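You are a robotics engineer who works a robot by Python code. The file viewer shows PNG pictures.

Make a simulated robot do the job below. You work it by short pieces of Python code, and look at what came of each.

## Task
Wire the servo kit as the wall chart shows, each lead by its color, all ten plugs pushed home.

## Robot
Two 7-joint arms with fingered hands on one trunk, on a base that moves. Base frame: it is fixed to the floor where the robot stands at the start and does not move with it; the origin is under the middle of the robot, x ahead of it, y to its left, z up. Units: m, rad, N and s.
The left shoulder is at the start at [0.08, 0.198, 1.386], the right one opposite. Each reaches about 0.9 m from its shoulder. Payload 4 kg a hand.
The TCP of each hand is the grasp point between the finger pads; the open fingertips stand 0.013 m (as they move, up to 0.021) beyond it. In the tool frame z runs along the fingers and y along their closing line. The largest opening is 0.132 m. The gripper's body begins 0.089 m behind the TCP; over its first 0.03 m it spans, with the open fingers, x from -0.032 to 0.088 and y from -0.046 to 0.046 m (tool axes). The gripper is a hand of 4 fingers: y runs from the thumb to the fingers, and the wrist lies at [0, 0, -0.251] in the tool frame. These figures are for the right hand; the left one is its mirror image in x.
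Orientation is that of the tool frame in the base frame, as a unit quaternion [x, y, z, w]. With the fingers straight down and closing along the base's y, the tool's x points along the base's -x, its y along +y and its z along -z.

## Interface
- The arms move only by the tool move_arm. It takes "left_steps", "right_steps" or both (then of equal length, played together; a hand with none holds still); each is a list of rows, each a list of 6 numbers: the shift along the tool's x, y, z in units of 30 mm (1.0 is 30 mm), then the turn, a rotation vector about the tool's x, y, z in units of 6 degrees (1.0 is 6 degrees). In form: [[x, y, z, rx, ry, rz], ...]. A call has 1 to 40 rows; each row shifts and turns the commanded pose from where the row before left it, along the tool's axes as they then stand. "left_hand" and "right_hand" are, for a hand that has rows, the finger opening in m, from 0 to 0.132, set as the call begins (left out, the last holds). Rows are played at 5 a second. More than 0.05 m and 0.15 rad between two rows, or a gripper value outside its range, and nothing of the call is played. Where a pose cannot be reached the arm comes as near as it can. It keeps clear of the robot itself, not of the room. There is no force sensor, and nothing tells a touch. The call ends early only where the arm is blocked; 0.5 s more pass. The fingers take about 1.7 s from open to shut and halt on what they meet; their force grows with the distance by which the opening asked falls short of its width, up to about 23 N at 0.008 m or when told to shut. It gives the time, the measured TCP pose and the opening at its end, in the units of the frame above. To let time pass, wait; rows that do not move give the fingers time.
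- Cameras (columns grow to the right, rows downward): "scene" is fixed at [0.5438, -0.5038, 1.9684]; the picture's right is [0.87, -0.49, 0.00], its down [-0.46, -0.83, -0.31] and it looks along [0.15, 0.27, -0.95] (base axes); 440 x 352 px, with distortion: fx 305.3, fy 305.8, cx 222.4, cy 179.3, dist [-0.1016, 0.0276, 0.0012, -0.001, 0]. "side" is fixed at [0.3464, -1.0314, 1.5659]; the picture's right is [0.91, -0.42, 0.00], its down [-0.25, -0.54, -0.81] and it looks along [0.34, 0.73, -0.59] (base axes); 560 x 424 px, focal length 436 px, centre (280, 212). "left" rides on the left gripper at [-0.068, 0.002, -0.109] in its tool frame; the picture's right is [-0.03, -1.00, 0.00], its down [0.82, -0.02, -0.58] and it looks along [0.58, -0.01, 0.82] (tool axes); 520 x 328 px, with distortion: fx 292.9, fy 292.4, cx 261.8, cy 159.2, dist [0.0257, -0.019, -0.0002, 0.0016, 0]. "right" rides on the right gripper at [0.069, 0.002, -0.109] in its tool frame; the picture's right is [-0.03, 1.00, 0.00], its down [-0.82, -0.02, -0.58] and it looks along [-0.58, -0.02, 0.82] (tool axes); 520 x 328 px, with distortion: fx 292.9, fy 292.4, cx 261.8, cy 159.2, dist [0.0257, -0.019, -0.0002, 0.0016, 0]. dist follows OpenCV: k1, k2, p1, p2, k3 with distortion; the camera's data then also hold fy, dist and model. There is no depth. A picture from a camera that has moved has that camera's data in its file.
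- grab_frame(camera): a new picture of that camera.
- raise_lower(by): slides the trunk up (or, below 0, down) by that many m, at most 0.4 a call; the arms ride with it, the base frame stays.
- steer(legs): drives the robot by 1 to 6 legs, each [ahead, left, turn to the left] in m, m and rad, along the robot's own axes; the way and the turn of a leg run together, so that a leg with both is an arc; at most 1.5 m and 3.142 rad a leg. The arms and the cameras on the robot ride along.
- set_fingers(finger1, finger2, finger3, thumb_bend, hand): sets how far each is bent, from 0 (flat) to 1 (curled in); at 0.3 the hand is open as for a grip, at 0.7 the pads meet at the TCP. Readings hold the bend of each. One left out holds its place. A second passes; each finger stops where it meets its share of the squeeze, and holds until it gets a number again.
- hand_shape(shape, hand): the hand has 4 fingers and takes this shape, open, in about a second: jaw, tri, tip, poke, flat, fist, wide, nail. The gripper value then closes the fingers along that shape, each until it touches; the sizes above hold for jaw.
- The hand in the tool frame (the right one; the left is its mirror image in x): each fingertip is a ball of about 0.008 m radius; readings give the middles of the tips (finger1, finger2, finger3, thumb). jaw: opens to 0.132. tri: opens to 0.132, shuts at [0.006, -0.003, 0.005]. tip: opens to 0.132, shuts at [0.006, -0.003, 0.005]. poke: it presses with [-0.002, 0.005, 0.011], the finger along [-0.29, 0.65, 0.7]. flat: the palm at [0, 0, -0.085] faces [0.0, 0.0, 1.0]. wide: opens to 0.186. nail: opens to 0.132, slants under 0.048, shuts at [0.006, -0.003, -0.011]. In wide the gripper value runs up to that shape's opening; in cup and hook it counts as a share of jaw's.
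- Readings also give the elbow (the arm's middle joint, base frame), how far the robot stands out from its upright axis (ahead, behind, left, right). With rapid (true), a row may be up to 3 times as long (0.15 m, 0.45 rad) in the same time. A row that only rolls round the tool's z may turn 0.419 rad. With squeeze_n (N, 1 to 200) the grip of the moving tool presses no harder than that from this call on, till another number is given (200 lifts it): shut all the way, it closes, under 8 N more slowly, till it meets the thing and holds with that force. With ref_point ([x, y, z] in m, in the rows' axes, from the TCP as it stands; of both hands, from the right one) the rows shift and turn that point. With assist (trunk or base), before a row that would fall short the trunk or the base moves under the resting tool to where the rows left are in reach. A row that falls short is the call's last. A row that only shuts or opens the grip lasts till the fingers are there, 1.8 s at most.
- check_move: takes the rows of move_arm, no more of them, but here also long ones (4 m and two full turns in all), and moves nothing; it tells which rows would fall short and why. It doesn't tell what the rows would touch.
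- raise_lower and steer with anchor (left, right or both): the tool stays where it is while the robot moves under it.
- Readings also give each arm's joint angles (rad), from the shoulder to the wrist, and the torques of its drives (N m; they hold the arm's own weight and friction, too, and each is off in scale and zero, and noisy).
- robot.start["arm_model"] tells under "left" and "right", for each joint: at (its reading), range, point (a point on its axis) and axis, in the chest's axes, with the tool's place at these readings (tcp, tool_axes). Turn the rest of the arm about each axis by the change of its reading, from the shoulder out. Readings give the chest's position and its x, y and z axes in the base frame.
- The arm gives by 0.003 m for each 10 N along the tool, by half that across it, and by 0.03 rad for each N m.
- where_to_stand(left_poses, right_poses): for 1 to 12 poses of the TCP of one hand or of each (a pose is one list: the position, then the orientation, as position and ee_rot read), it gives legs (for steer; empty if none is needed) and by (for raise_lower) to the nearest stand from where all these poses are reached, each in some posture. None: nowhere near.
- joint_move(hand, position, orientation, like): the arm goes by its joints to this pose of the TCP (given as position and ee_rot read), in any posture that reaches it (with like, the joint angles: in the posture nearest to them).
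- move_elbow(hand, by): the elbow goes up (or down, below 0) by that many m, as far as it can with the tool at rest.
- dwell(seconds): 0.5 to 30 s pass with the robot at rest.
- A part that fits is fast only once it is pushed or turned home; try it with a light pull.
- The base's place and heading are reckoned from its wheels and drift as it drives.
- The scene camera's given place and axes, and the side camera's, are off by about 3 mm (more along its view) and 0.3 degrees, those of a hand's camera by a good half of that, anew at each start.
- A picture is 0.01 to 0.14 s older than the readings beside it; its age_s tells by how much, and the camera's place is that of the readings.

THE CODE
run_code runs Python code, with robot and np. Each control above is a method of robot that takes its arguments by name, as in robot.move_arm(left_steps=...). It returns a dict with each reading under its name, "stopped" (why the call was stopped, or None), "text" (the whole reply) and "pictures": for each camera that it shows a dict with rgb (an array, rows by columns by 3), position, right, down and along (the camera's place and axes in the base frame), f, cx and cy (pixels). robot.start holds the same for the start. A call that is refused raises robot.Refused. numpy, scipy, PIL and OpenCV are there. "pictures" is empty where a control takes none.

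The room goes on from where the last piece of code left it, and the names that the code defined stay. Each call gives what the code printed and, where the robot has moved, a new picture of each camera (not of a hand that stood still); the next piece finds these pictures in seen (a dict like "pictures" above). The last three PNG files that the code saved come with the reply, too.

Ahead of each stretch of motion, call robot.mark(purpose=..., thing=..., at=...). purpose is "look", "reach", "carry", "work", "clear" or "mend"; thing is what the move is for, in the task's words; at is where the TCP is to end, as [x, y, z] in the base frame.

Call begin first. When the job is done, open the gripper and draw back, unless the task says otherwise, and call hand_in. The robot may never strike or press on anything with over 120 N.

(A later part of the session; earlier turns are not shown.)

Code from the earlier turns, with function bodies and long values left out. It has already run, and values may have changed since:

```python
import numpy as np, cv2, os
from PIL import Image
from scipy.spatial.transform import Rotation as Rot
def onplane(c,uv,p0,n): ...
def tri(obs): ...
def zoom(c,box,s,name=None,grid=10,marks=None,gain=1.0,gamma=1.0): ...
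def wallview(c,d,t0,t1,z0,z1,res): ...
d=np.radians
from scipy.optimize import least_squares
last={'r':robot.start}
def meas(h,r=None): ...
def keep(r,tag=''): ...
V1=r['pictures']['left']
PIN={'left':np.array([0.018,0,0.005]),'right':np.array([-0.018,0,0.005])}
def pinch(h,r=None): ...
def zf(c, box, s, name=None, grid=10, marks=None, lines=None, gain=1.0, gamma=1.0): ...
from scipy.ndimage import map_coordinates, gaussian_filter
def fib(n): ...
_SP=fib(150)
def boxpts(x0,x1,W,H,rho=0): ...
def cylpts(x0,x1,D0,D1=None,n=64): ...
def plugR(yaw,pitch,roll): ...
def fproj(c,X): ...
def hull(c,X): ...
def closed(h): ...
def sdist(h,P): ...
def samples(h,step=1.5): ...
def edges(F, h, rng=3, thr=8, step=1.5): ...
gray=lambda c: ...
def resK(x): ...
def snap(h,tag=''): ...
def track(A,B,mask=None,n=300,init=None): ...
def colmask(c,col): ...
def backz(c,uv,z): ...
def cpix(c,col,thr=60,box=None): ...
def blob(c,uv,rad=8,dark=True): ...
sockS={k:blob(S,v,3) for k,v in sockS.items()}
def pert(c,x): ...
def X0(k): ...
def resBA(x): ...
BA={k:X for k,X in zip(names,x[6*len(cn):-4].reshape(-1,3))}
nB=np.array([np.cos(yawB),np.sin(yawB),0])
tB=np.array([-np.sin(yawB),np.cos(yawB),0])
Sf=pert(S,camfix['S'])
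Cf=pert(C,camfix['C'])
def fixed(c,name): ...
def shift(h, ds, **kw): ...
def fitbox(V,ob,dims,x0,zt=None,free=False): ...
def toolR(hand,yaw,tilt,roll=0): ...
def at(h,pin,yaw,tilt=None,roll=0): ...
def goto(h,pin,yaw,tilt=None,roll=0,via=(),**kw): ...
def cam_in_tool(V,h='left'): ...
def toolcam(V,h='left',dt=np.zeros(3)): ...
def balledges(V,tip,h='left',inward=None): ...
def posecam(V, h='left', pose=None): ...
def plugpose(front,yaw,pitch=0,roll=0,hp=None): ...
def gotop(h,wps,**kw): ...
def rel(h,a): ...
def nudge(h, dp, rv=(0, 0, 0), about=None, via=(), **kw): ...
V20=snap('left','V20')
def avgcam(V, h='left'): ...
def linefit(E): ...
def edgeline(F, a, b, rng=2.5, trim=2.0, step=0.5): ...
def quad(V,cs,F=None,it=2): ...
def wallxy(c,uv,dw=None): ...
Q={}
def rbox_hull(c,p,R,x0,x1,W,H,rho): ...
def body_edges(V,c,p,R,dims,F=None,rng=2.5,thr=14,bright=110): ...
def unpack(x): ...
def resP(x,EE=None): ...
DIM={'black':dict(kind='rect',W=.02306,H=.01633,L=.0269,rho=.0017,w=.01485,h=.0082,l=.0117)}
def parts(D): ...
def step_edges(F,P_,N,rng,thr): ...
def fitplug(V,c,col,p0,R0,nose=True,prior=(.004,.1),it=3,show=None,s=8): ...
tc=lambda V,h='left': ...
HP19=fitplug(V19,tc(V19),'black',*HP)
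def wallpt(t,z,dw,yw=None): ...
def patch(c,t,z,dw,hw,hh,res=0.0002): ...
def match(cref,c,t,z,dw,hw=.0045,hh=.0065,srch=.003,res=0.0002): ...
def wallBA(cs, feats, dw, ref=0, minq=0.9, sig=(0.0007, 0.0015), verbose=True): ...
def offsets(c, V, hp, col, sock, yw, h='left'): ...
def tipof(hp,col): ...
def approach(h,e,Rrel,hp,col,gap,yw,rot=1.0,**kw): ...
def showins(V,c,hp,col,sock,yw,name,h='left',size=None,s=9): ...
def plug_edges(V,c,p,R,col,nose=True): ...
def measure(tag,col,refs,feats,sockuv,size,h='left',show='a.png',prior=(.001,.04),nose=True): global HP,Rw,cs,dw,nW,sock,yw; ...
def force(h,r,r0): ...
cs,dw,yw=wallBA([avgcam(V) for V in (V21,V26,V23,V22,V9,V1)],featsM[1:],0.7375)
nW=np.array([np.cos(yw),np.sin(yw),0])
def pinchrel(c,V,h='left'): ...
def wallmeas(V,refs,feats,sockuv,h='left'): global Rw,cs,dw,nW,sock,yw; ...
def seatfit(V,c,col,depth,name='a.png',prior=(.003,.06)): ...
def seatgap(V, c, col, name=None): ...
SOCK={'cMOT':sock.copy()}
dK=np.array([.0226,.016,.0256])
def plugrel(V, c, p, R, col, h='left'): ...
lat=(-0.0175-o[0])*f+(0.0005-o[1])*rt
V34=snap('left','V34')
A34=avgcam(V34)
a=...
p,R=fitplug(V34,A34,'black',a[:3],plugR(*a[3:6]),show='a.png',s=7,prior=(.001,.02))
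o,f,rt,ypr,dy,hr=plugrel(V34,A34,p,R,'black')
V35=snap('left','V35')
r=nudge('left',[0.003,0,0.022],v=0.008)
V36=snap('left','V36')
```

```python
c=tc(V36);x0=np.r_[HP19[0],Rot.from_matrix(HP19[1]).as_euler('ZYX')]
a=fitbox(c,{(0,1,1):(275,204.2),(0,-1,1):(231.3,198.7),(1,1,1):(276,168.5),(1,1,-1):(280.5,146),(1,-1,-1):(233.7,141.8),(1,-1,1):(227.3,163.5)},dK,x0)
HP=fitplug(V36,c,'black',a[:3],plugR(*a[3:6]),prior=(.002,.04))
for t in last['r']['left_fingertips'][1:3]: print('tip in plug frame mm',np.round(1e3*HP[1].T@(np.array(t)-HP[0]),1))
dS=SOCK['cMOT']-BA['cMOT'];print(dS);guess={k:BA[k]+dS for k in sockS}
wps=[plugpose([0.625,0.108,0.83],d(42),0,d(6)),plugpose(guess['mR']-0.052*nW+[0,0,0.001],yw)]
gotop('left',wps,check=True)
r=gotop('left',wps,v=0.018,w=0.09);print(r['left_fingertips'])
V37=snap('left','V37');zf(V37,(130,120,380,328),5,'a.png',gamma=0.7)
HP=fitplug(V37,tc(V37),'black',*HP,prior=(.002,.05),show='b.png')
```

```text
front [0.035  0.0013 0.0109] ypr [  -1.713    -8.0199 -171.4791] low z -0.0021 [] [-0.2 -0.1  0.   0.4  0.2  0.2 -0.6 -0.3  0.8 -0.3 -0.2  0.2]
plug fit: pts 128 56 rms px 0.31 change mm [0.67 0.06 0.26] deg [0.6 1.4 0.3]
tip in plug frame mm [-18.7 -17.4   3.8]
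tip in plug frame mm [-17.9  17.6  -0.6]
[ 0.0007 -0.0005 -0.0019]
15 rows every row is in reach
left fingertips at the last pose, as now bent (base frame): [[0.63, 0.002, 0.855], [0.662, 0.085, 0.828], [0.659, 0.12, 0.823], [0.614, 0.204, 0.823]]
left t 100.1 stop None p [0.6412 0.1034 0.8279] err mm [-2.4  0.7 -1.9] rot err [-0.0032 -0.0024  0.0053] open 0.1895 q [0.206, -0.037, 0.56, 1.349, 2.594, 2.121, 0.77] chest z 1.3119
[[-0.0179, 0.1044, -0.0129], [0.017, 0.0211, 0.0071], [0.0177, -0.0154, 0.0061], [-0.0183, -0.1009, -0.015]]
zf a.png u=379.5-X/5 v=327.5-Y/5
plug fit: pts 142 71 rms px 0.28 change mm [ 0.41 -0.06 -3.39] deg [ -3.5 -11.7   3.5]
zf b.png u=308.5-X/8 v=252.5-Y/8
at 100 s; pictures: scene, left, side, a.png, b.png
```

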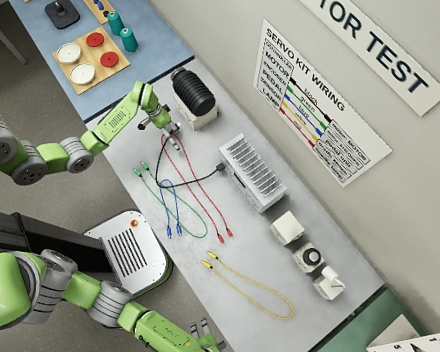

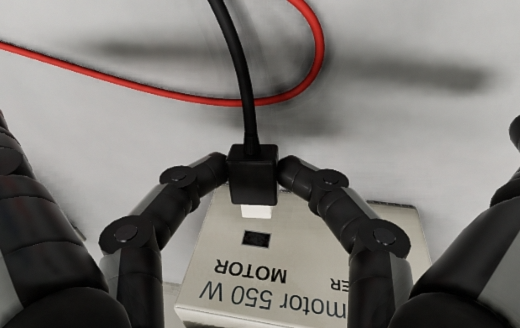

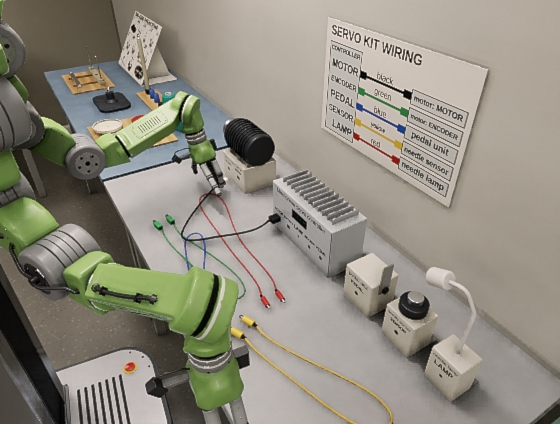

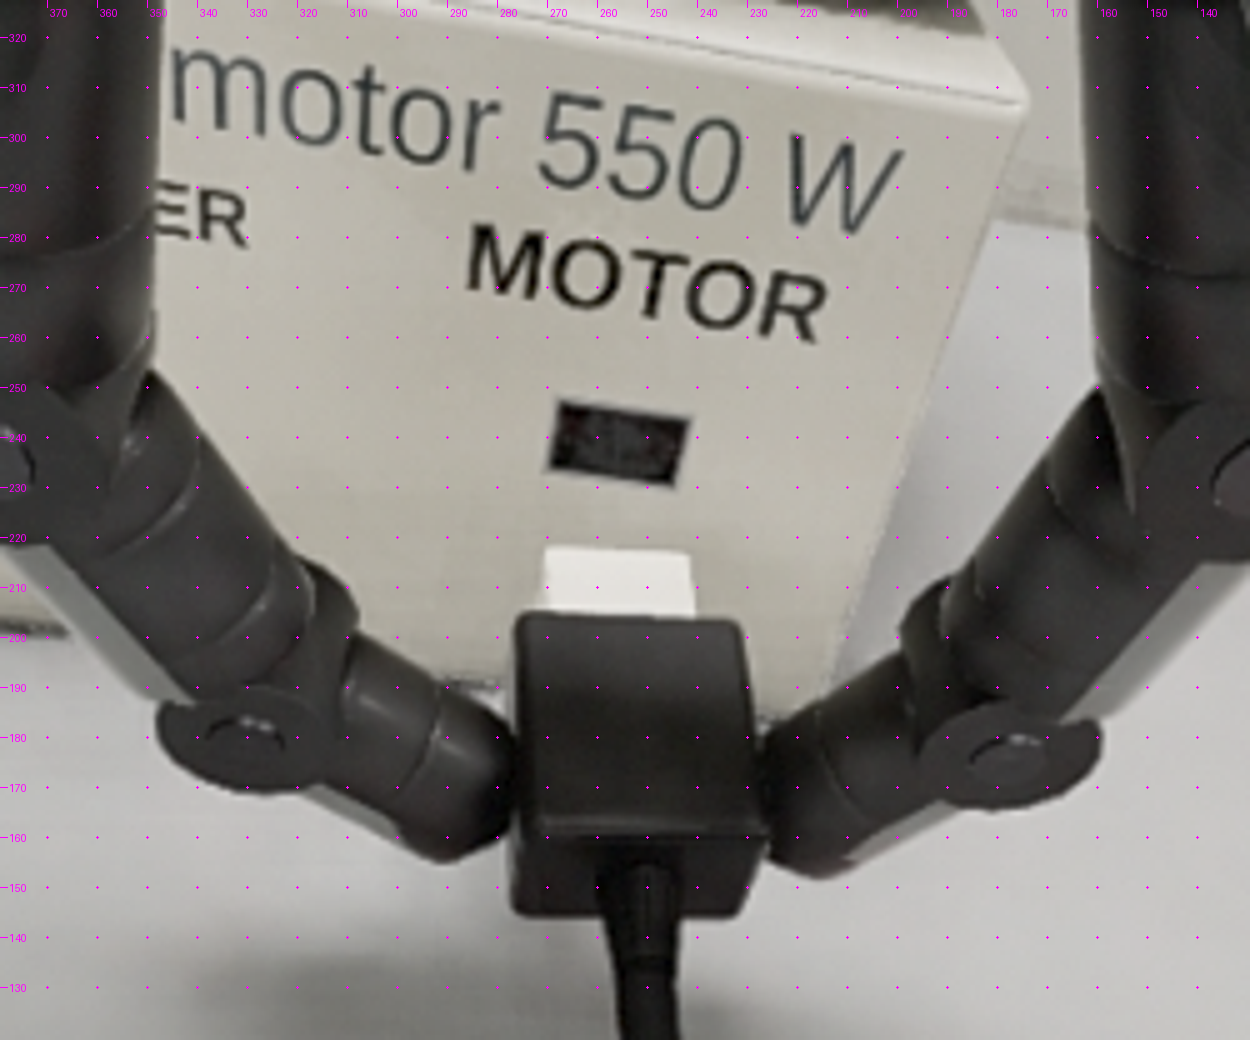

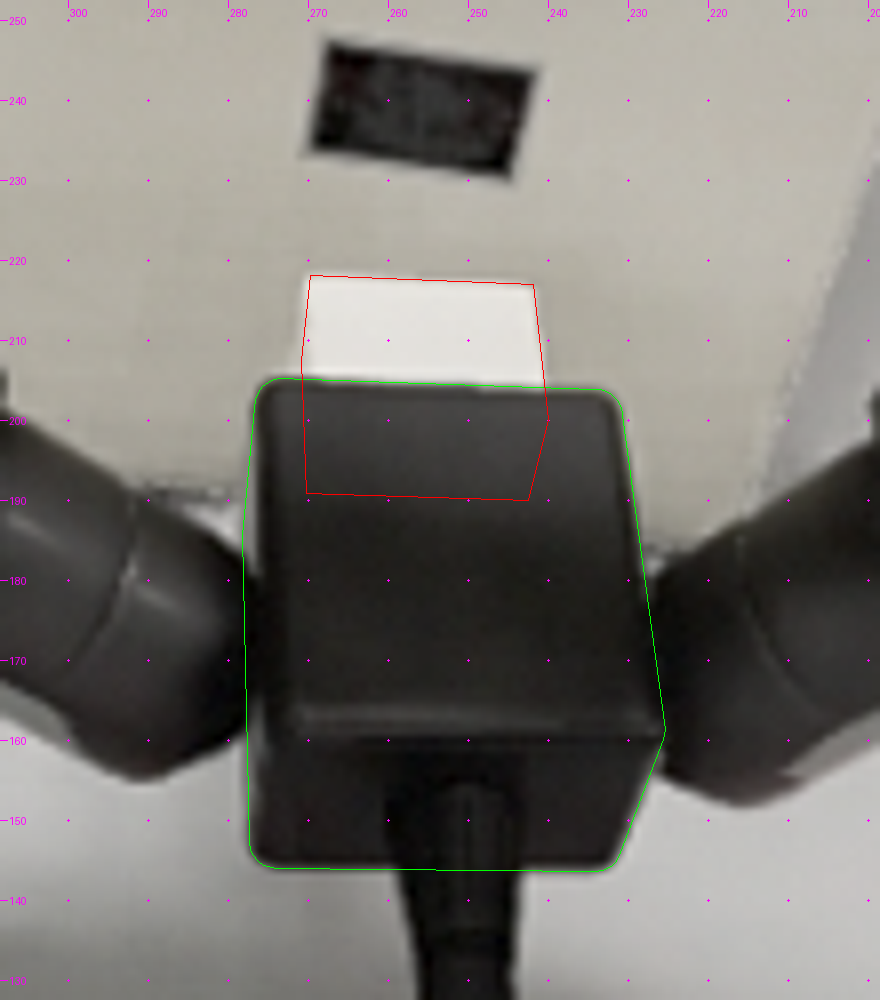

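```python
A37=avgcam(V37)
Q['mR']=quad(V37,[(267.8,247.3),(241.3,244),(244.4,230),(270.2,233.5)]);print(Q['mR'])
w=np.array([wallxy(A37,u,dw) for u in Q['mR']]);print(w,w.mean(0));t0=w.mean(0)[0]
wallview(A37,dw,t0-0.05,t0+0.09,0.77,0.885,0.0002).save('a.png')
featsR=[(t0,0.8235,.011,.0075)]+[(t0+a_,0.8455,.0045,.006) for a_ in(.017,.009,0,-.009,-.017)]+[(t0+a_,0.862,.006,.007) for a_ in(.04,.027,.004,-.006,-.025)]+[(t0+.0485,0.8455,.004,.005)]
refsR=(V37,V1,V20)
cs,dw,yw=wallBA([avgcam(v) for v in refsR],featsR,dw)
nW=np.array([np.cos(yw),np.sin(yw),0]);Rw=plugR(yw,0,0);sock=onplane(cs[0],Q['mR'].mean(0),nW*dw,nW);print(sock)
w=np.array([onplane(cs[0],u,nW*dw,nW) for u in Q['mR']]);print(np.linalg.norm(w[0]-w[1]),np.linalg.norm(w[2]-w[3]),np.linalg.norm(w[1]-w[2]),np.linalg.norm(w[0]-w[3]))
e,Rrel=offsets(cs[0],V37,HP,'black',sock,yw);pinchrel(cs[0],V37)
for t in last['r']['left_fingertips'][1:3]: print('tip in plug frame mm',np.round(1e3*HP[1].T@(np.array(t)-HP[0]),1))
```

```text
[[267.6108 247.4509]
 [241.2324 243.6683]
 [244.6679 229.7849]
 [270.1485 233.6622]]
[[0.0318 0.8276]
 [0.0144 0.8277]
 [0.0145 0.8172]
 [0.032  0.8175]] [0.0232 0.8225]
wall [0.7363 0.1194] seen [12, 11, 11] cost 3.1/88 cam shifts mm [[-0.2, -0.0, 0.6], [-0.1, 0.2, -0.2], [0.3, -0.2, -0.3]]
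[0.7284 0.1099 0.8238]
0.017296149640248518 0.01737447956545206 0.010401694374859891 0.010118512318097081
tip from socket (in, left, up) mm [-39.35   2.56   6.12] yaw,pitch(down),roll deg [  4.  -11.9  -4.3]
pinch from socket (in,left,up) mm [-69.1   3.7   3.1] tilt 9.7 roll -9.2 yaw -2.2
tip in plug frame mm [-20.3 -18.1   3.5]
tip in plug frame mm [-17.   18.2   0.7]
at 100 s; pictures: a.png
```

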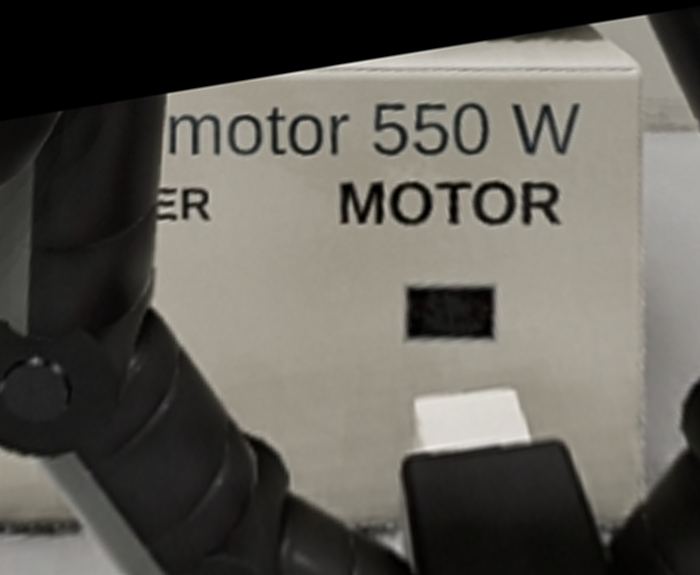

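```python
X,_=tri([(Sf,(259,149.5)),(Cf,(204,106))]);print('cap centre',X,'behind wall',X@nW-dw,'radius',np.linalg.norm(onplane(Sf,(274,147),X,tB)-X))
def approach(h,e,Rrel,hp,col,gap,yw,pitch=0.,aim=(0,0),**kw):
    Rw=plugR(yw,0,0);dp=Rw@(np.array([-gap,aim[0],aim[1]])-e);rv=Rw@Rot.from_matrix(plugR(0,pitch,0)@Rrel.T).as_rotvec()
    lat=dp-(dp@Rw[:,0])*Rw[:,0];via=[lat+0.55*(dp-lat)] if abs(dp@Rw[:,0])>0.01 else []
    return nudge(h,dp,rv,about=tipof(hp,col),via=via,**kw)
r=approach('left',e,Rrel,HP,'black',0.0075,yw,pitch=d(-4),v=0.007,w=0.05)
szK=(.01725,.0102)
V38,e,Rrel=measure('V38','black',refsR,featsR[1:],Q['mR'].mean(0),szK,prior=(.002,.05));pinchrel(cs[1],V38)
```

```text
cap centre [0.7922 0.0778 0.9272] behind wall 0.05951032076765861 radius 0.05331429862856432
left t 102.1 stop None p [0.6737 0.1075 0.8293] err mm [-2.   0.8 -1.4] rot err [0.0004 0.0002 0.0009] open 0.1895 q [0.159, 0.192, 0.569, 1.025, 2.463, 2.21, 0.686] chest z 1.3137
plug fit: pts 136 75 rms px 0.37 change mm [ 0.27 -0.21 -0.61] deg [-0.6 -3.3  1.3]
wall [0.7364 0.1195] seen [11, 9, 10, 10] cost 2.2/106 cam shifts mm [[-0.2, 0.0, 0.4], [-0.1, 0.0, 0.5], [-0.1, 0.2, -0.4], [0.4, -0.2, -0.5]]
tip from socket (in, left, up) mm [-7.4  -0.08  1.6 ] yaw,pitch(down),roll deg [ 1.  -7.1 -0.7]
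zf None u=296.5-X/9 v=258.5-Y/9
zf None u=296.5-X/9 v=258.5-Y/9
pinch from socket (in,left,up) mm [-37.4   2.5   1.7] tilt 1.0 roll -5.6 yaw -4.8
at 102 s; pictures: scene, left, side, a.png
```

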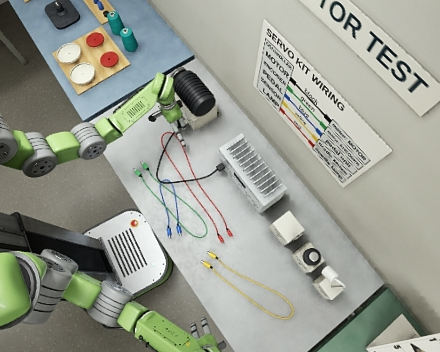

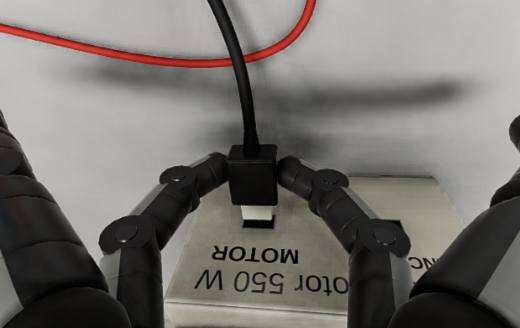

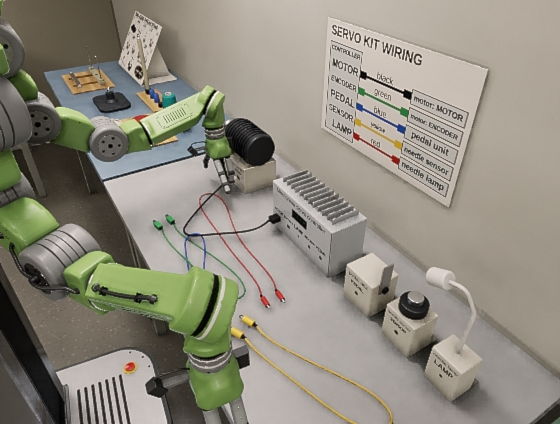

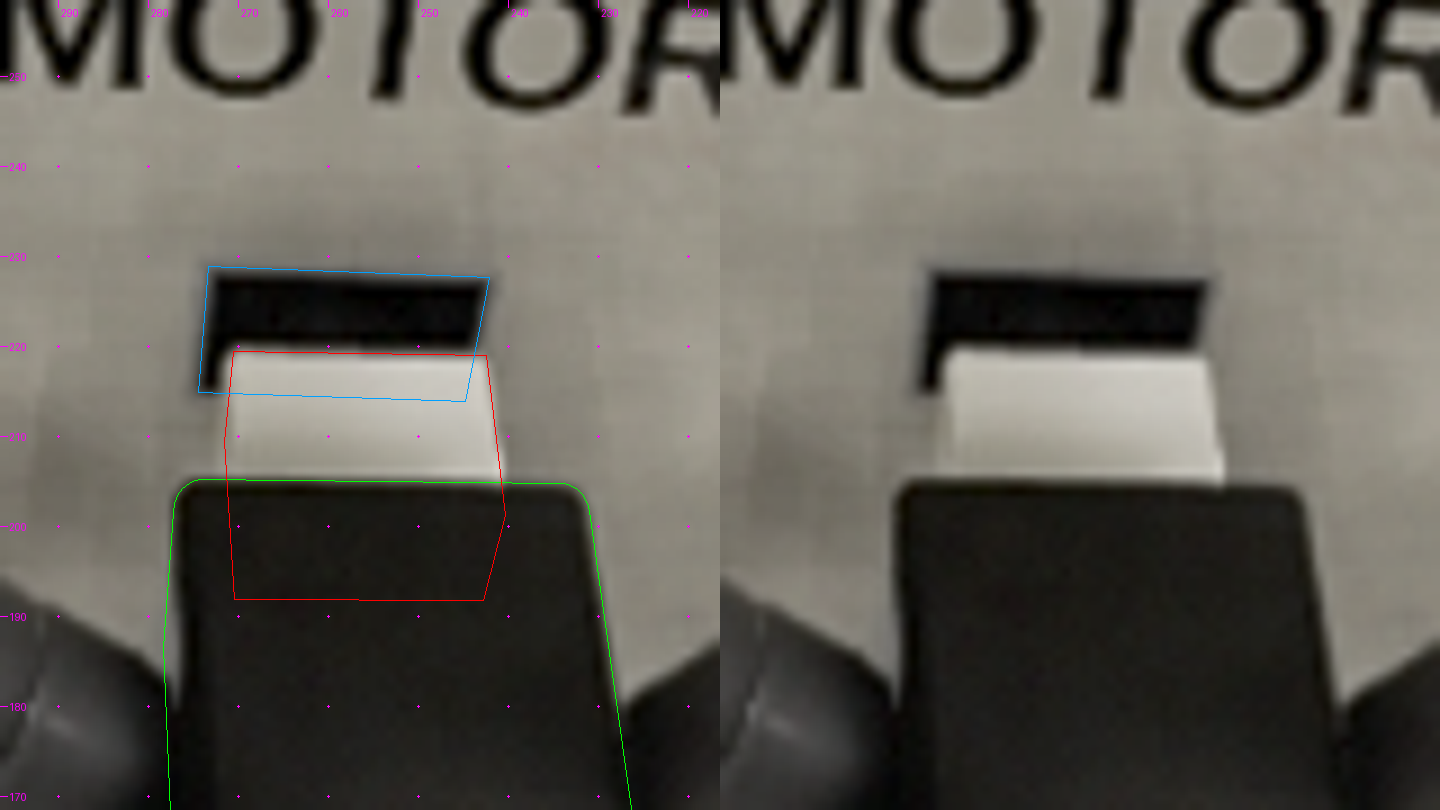

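```python
def finger_hulls(V,c,h='left'):
    # outlines of the two pinching fingertips in picture V
    t=tc(V,h);out=[]
    for i in (1,2):
        tip=np.array(V['r'][h+'_fingertips'][i]);tip[0]=PIN[h][0];j=tip+[0,np.sign(tip[1])*0.017,-0.019]
        out.append(hull(t,np.vstack([tip+0.008*_SP,j+0.008*_SP])))
    return out
HAND={'h':'left'}
def plug_edges(V,c,p,R,col,nose=True):
    D=DIM[col];B,Nn=parts(D);hb=hull(c,p+B@R.T);hn=hull(c,p+Nn@R.T);G=gray(V)
    P_,N=samples(hb,1.0)
    if col=='black':
        k=np.ones(len(P_),bool)
        for fh in finger_hulls(V,c,HAND['h']): k&=sdist(fh,P_+2.5*N)>1.5
        k&=map_coordinates(G,[(P_+3*N)[:,1],(P_+3*N)[:,0]],order=1)>55
        k&=sdist(hull(c,p+cylpts(-D['L']-.025,-D['L'],.007,.009)@R.T),P_)>1.5
        Eb=step_edges(-G,P_[k],N[k],2.5,35)
    else: Eb=step_edges(colF(V,col),P_,N,2.5,25)
    En=np.zeros((0,2))
    if nose:
        P_,N=samples(hn,0.7);k=sdist(hb,P_)>2.0;En=step_edges(G,P_[k],N[k],2.0,18)
    return Eb,En
HP=fitplug(V38,tc(V38),'black',*HP,prior=(.002,.08),show='a.png');e,Rrel=offsets(cs[1],V38,HP,'black',sock,yw)
for t in last['r']['left_fingertips'][1:3]: print('tip in plug frame mm',np.round(1e3*HP[1].T@(np.array(t)-HP[0]),1))
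S38=fixed(seen['side'],'side');C38=fixed(seen['scene'],'scene');p,R=meas('left')
bx=p+np.array([[x_,y_,z_] for x_ in(.03,.052) for y_ in(-.016,.016) for z_ in(-.15,-.116)])@R.T
a_=np.linspace(0,2*np.pi,40);cyl=np.array([X+tB*s_+0.0533*(np.cos(u)*nB+np.sin(u)*np.array([0,0,1])) for s_ in(0,.12) for u in a_])
i1=zoom(S38,(190,100,285,200),8,None,marks=np.vstack([fproj(S38,bx),fproj(S38,cyl)[::2]]),gamma=.6);i2=zoom(C38,(140,45,235,145),8,None,marks=np.vstack([fproj(C38,bx),fproj(C38,cyl)[::2]]),gamma=.6)
Image.fromarray(np.hstack([np.array(i1),np.array(i2)])).save('b.png')
dd=bx-X;print('box corners: distance to the barrel surface mm',np.round(1e3*(np.hypot(dd@nB,dd[:,2])-0.0533),1))
```

```text
plug fit: pts 130 75 rms px 0.36 change mm [ 0.02 -0.01  0.02] deg [ 0. -0.  0.]
zf a.png u=308.5-X/8 v=252.5-Y/8
tip from socket (in, left, up) mm [-7.38 -0.07  1.59] yaw,pitch(down),roll deg [ 1.1 -7.1 -0.6]
tip in plug frame mm [-20.9 -17.9   4. ]
tip in plug frame mm [-16.9  18.3   1.3]
box corners: distance to the barrel surface mm [46.3 33.5 50.1 36.6 28.5 12.2 32.5 15.6]
at 102 s; pictures: a.png, b.png
```

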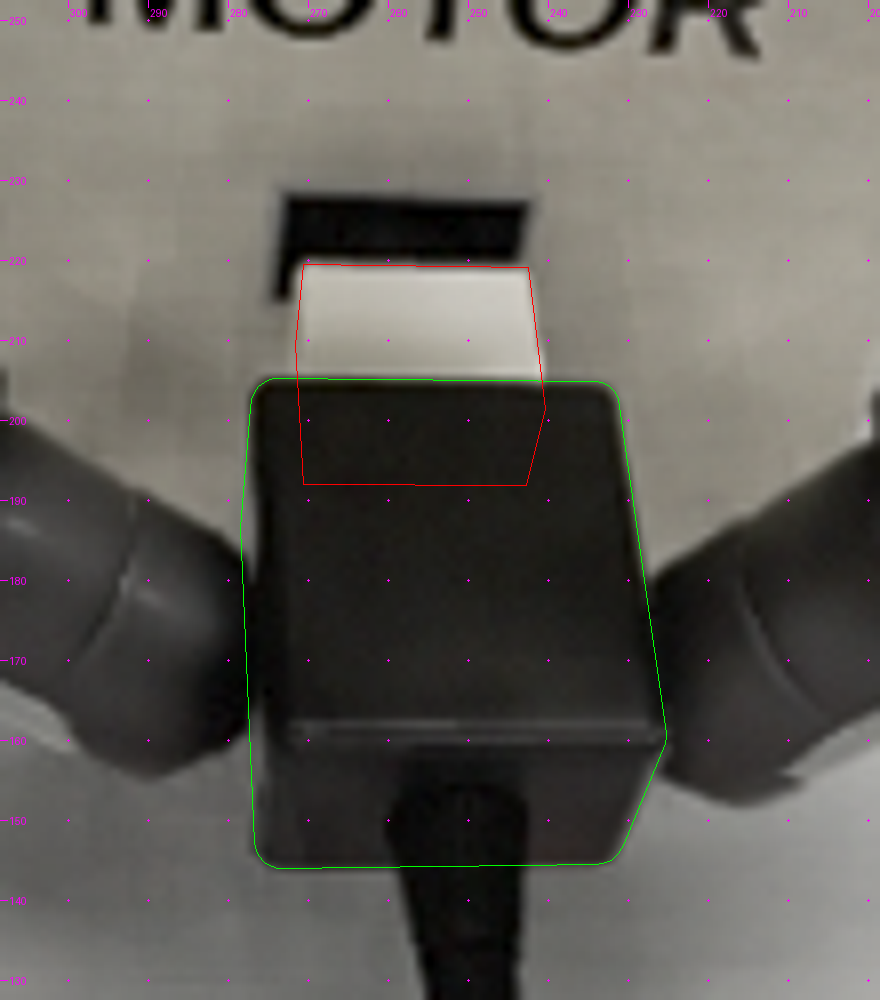

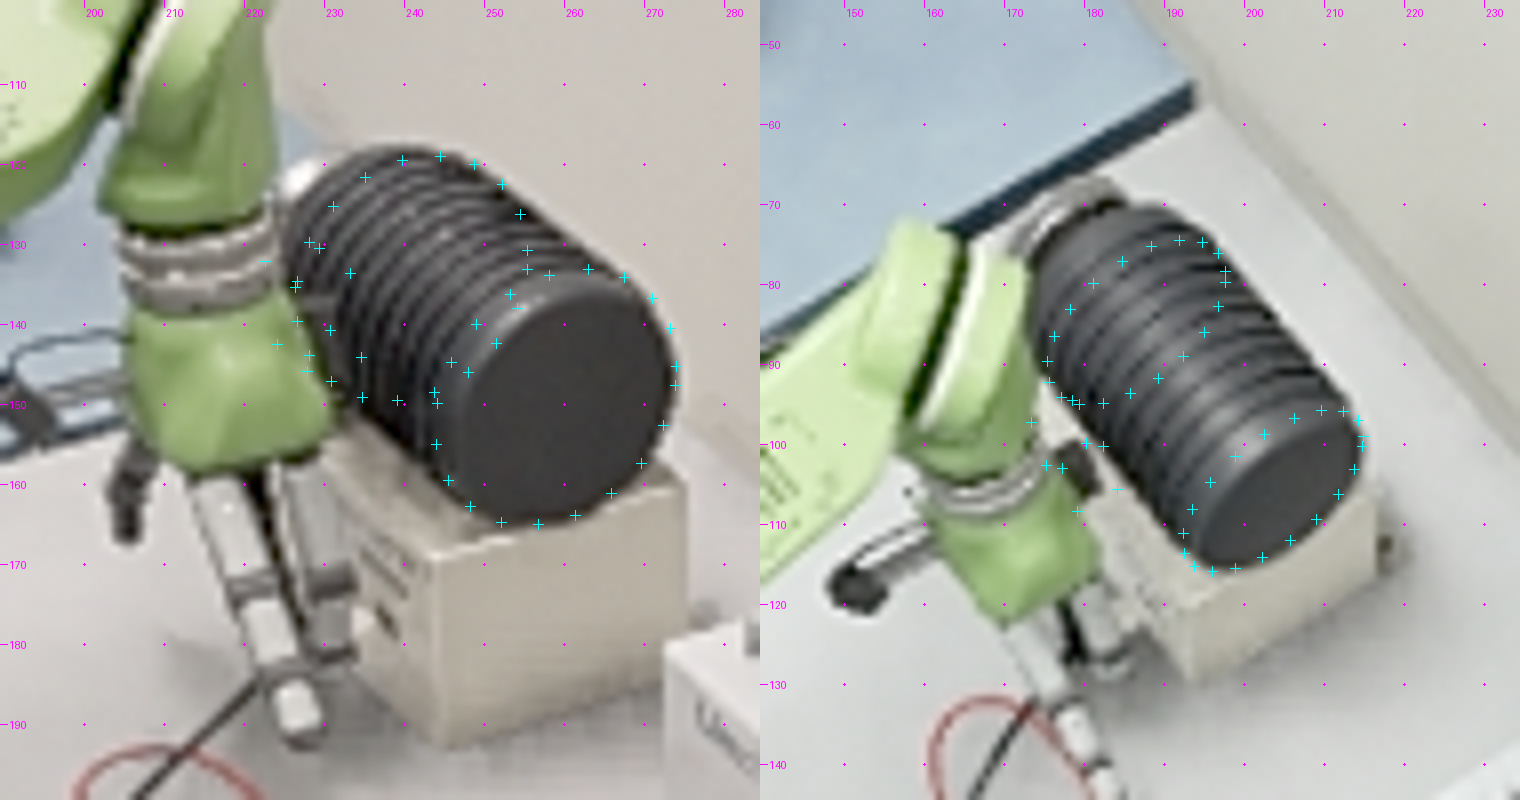

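```python
r0=last['r']
robot.mark(purpose='work',thing='black plug into motor MOTOR',at=[float(v) for v in meas('left')[0]+0.018*nW])
r=nudge('left',Rw@[0.0102,0.0,-0.0013],Rw@[0,-d(1),0],about=tipof(HP,'black'),via=[Rw@[0.0035,0,-0.0013]],v=0.003)
print(r['left_fingertips'],force('left',r,r0))
V39,e,Rrel=measure('V39','black',refsR,featsR[1:],Q['mR'].mean(0),szK,prior=(.001,.03),nose=False);o=pinchrel(cs[1],V39)
```

```text
left t 103.5 stop None p [0.6833 0.1096 0.8278] err mm [-2.5  1.7 -0.8] rot err [-0.0035 -0.0005  0.0017] open 0.1895 q [0.161, 0.225, 0.538, 1.009, 2.494, 2.162, 0.714] chest z 1.3136
[[-0.0179, 0.1044, -0.0129], [0.017, 0.0211, 0.0071], [0.018, -0.0139, 0.0051], [-0.0183, -0.1009, -0.015]] [1.5 0.6 1.1]
plug fit: pts 104 0 rms px 0.23 change mm [-0.4   0.23 -0.16] deg [ 0.5 -0.7  0.8]
wall [0.7365 0.1197] seen [11, 9, 10, 10] cost 2.1/106 cam shifts mm [[-0.3, 0.2, 0.6], [0.1, -0.3, 0.0], [-0.1, 0.3, -0.2], [0.3, -0.1, -0.3]]
tip from socket (in, left, up) mm [1.81 0.41 0.51] yaw,pitch(down),roll deg [ 2.  -8.8 -0.4]
zf None u=296.5-X/9 v=258.5-Y/9
zf None u=296.5-X/9 v=258.5-Y/9
pinch from socket (in,left,up) mm [-27.7   3.   -0.2] tilt 2.0 roll -5.7 yaw -4.8
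at 104 s; pictures: scene, left, side, a.png
```

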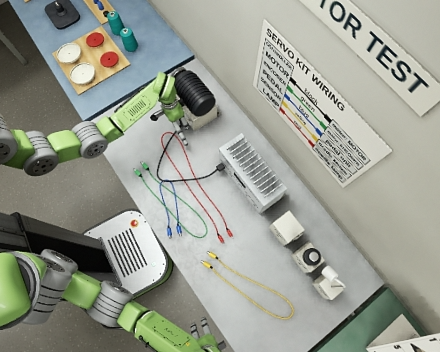

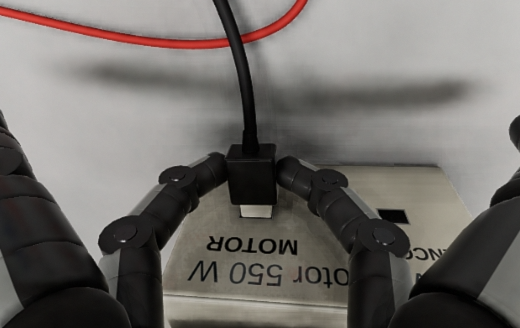

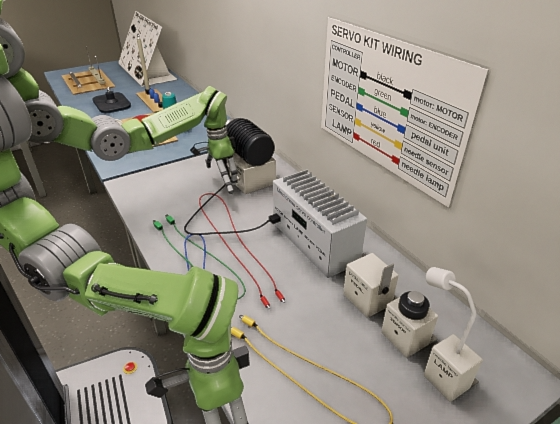

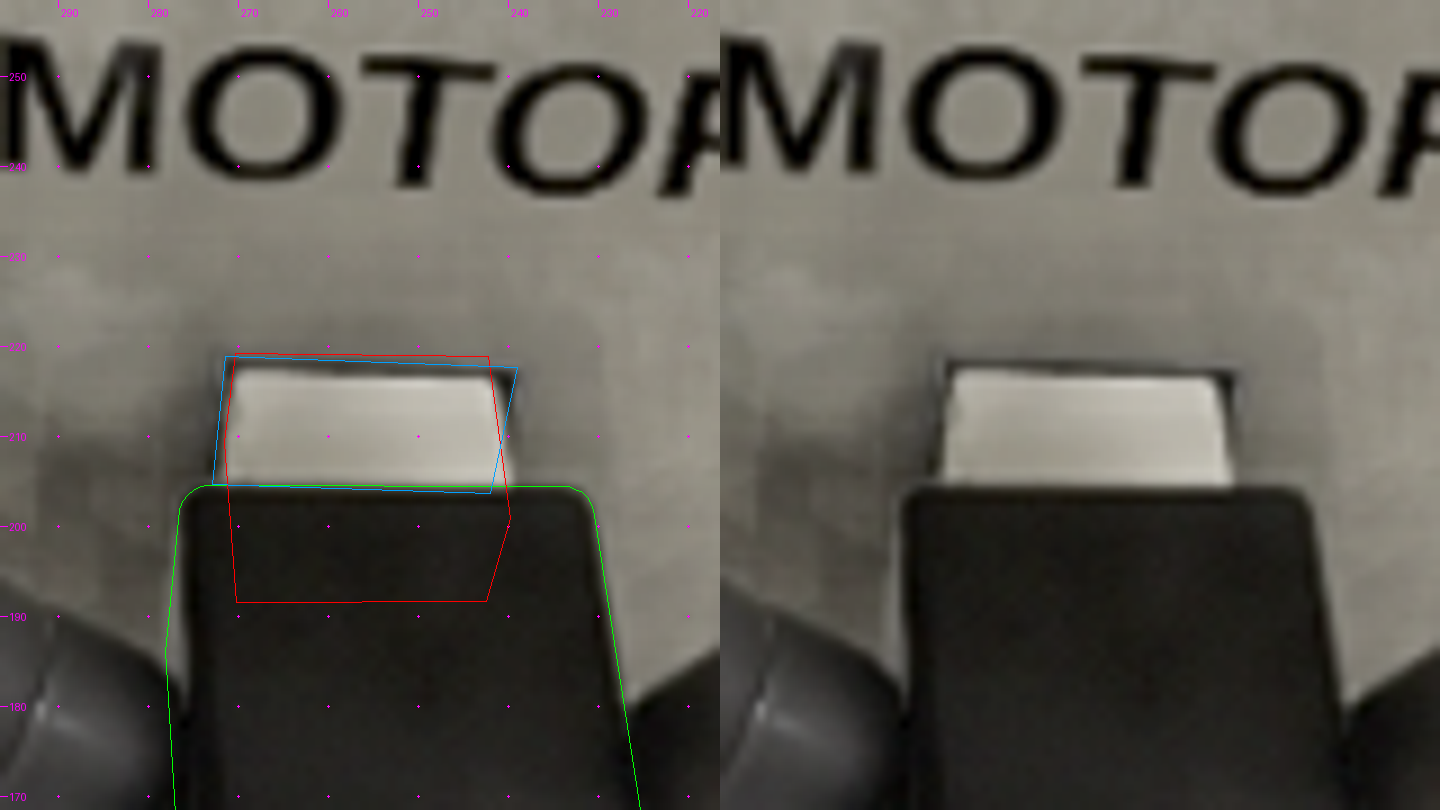

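```python
r=nudge('left',Rw@[0.0085,0.0006,0.0035],Rw@[0,-d(6.5),0],v=0.002,w=0.03)
print(r['left_fingertips'],force('left',r,r0))
V40,e,Rrel=measure('V40','black',refsR,featsR[1:],Q['mR'].mean(0),szK,prior=(.003,.08),nose=False);o=pinchrel(cs[1],V40)
```

```text
left t 106.1 stop None p [0.6897 0.1113 0.8285] err mm [-4.1  1.8 -1.5] rot err [-0.0033  0.0022  0.0031] open 0.1895 q [0.164, 0.154, 0.532, 1.121, 2.566, 2.044, 0.771] chest z 1.3131
[[-0.0179, 0.1044, -0.0129], [0.0183, 0.0221, 0.0079], [0.0181, -0.0132, 0.0049], [-0.0183, -0.1009, -0.015]] [7.1 1.  0.5]
plug fit: pts 39 0 rms px 0.64 change mm [-2.52 -0.38 -2.37] deg [-8.5  4.   4.3]
wall [0.737  0.1199] seen [11, 9, 10, 10] cost 2.4/106 cam shifts mm [[-0.1, 0.3, 0.4], [-0.2, -0.3, 0.2], [-0.1, 0.3, -0.3], [0.4, -0.3, -0.3]]
tip from socket (in, left, up) mm [5.57 2.57 7.61] yaw,pitch(down),roll deg [  6.  -10.8 -10. ]
zf None u=298.5-X/9 v=256.5-Y/9
zf None u=298.5-X/9 v=256.5-Y/9
pinch from socket (in,left,up) mm [-21.1   3.5   2.6] tilt 8.4 roll -5.1 yaw -5.3
at 106 s; pictures: scene, left, side, a.png
```

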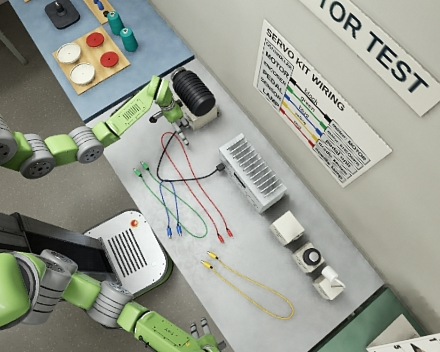

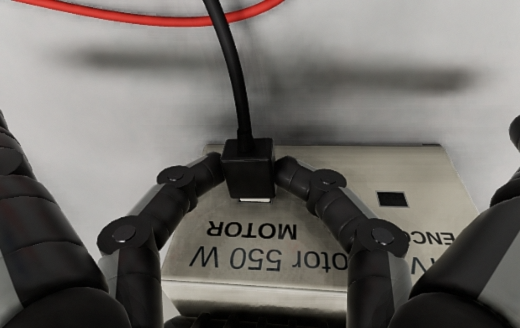

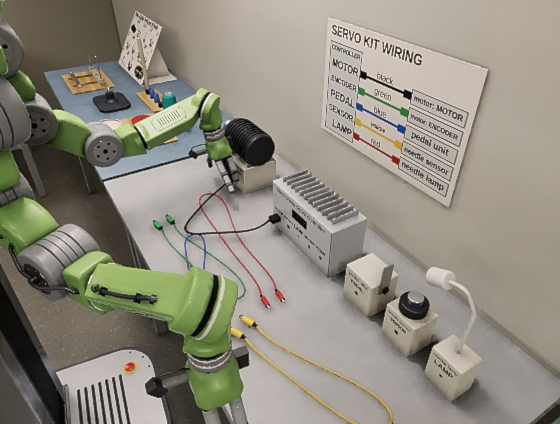

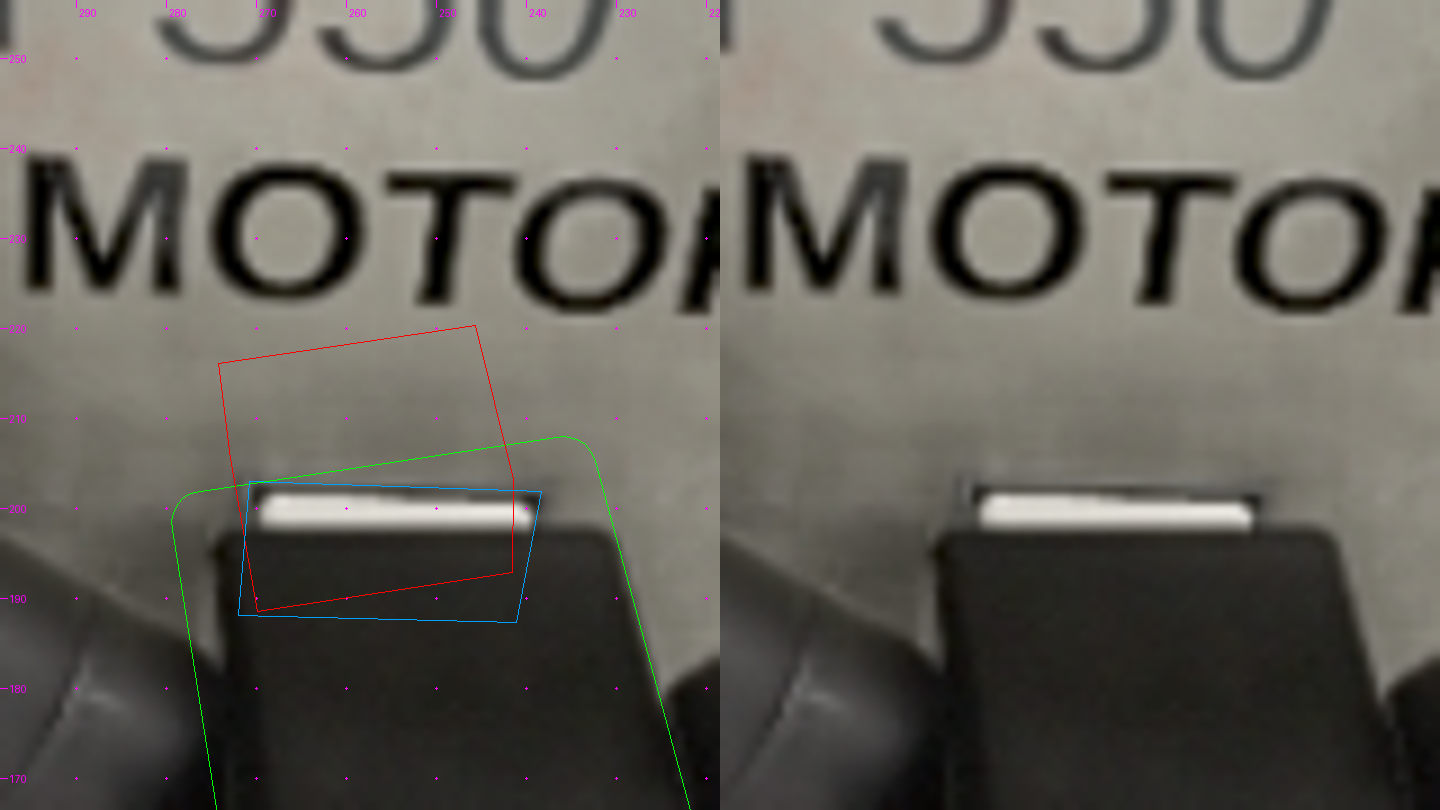

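```python
def seatgap(V,c,col,name=None,g0=0.001,rv0=(0,0,0)):
    D=DIM[col];B,_=parts(D);x=np.r_[-g0,0,0,rv0]
    mk=lambda x:(lambda R:(sock+Rw@[0,x[1],x[2]]+R@[x[0],0,0],R))(Rw@Rot.from_rotvec(x[3:]).as_matrix())
    for _ in range(5):
        E,_n=plug_edges(V,c,*mk(x),col,False)
        s=least_squares(lambda x:np.r_[sdist(hull(c,mk(x)[0]+B@mk(x)[1].T),E)/.4,x[1]/.0005,x[2]/.0001,x[3:]/.05],x,x_scale=1e-3,loss='soft_l1');x=s.x
    print('gap mm %.2f'%(-1e3*x[0]),'side %.2f'%(1e3*x[1]),'roll,pitch,yaw',np.round(np.degrees(x[3:]),1),'pts',len(E))
    p,R=mk(x);SEAT.update(p=p,R=R,x=x)
    if name:
        u=fproj(c,p+R@[-.008,0,0])[0].astype(int);zf(V,(u[0]-50,u[1]-55,u[0]+50,u[1]+45),8,name,gamma=.6,lines=[closed(hull(c,p+B@R.T))])
    return -x[0]
SEAT={}
seatgap(V40,cs[1],'black','a.png',g0=0.0055,rv0=(0,-d(4),d(3)))
```

```text
gap mm 4.66 side -0.40 roll,pitch,yaw [-0.2 -6.2  3.2] pts 101
zf a.png u=300.5-X/8 v=220.5-Y/8
at 106 s; pictures: a.png
```

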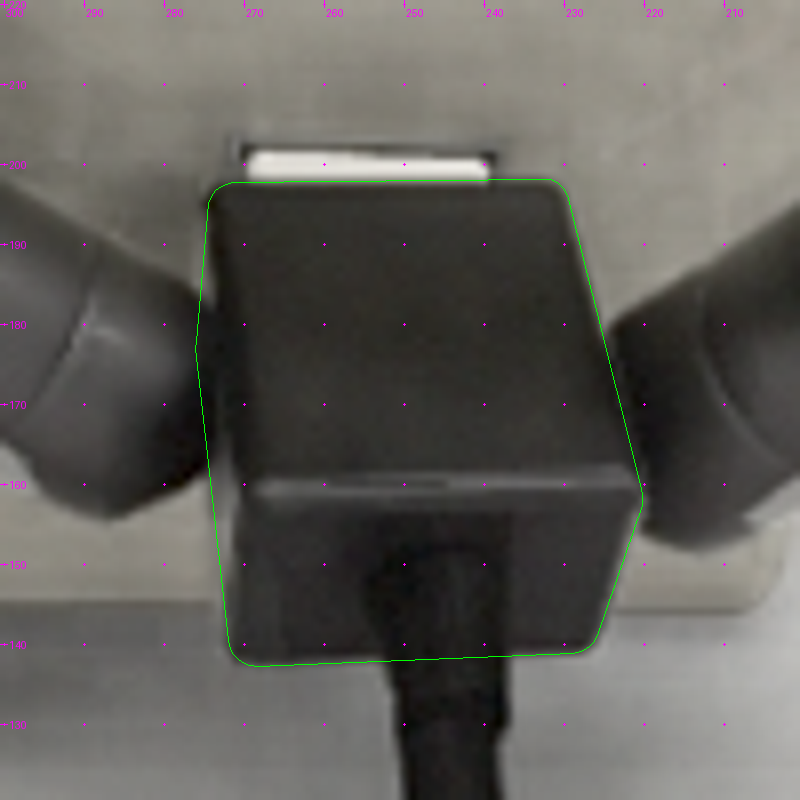

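```python
r=nudge('left',Rw@[0.004,0.001,0.0014],v=0.002)
print(r['left_fingertips'],force('left',r,r0))
V41=snap('left','V41');o=wallmeas(V41,refsR,featsR[1:],Q['mR'].mean(0));g=seatgap(V41,cs[1],'black','a.png',g0=0.004,rv0=(0,-d(4),d(3)))
if g<0.0042:
    r=nudge('left',Rw@[-0.003,0,0],v=0.004)
    r=keep(robot.set_fingers(finger2=0.6,finger3=0.6,hand='left'));print(r['left_fingertips'])
    dp=np.array([-(0.0272+g+0.0105),0,0])-o
    r=nudge('left',Rw@dp,Rw@[d(5),0,d(5)],v=0.008)
    V42=snap('left','V42');o=wallmeas(V42,refsR,featsR[1:],Q['mR'].mean(0));g=seatgap(V42,cs[1],'black','b.png',g0=g,rv0=SEAT['x'][3:])
```

```text
left t 110.4 stop None p [0.6941 0.1129 0.8298] err mm [-3.5  1.9 -1.6] rot err [-0.0033  0.0042  0.003 ] open 0.1895 q [0.164, 0.168, 0.529, 1.108, 2.566, 2.044, 0.77] chest z 1.3132
[[-0.0179, 0.1044, -0.0129], [0.0182, 0.0227, 0.0084], [0.0181, -0.0132, 0.0049], [-0.0183, -0.1009, -0.015]] [6.5 2.  0.7]
wall [0.7378 0.1195] seen [11, 9, 10, 10] cost 3.7/106 cam shifts mm [[0.1, 0.6, 0.5], [-0.8, -0.5, 0.0], [-0.1, 0.3, -0.2], [0.6, -0.4, -0.2]]
pinch from socket (in,left,up) mm [-18.    4.1   4.5] tilt 8.3 roll -5.1 yaw -5.4
gap mm 3.56 side -0.31 roll,pitch,yaw [ 0.1 -3.2  4.8] pts 82
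zf a.png u=298.5-X/8 v=216.5-Y/8
left t 114.8 stop None p [0.6945 0.1132 0.8302] err mm [-0.1  2.6 -1.2] rot err [-0.0013 -0.0018  0.0034] open 0.1895 q [0.164, 0.161, 0.532, 1.117, 2.566, 2.044, 0.77] chest z 1.3127
[[-0.0179, 0.1044, -0.0129], [0.0174, 0.0256, 0.0061], [0.0174, -0.0254, 0.0048], [-0.0183, -0.1009, -0.015]]
left t 117.7 stop None p [0.6693 0.1048 0.8257] err mm [-2.9  2.8 -1.3] rot err [-0.0045  0.0022 -0.0013] open 0.1895 q [0.099, 0.063, 0.569, 1.201, 2.442, 2.073, 0.876] chest z 1.3128
wall [0.737  0.1194] seen [11, 11, 10, 10] cost 3.7/110 cam shifts mm [[-0.2, 0.5, 0.4], [0.0, -1.2, 0.4], [-0.2, 0.4, -0.3], [0.4, -0.2, -0.4]]
pinch from socket (in,left,up) mm [-41.1   0.7   0.5] tilt 8.6 roll -0.2 yaw -0.6
gap mm 5.87 side -1.04 roll,pitch,yaw [-3.5 -2.6  7.1] pts 144
zf b.png u=300.5-X/8 v=248.5-Y/8
at 118 s; pictures: scene, left, side, a.png, b.png
```

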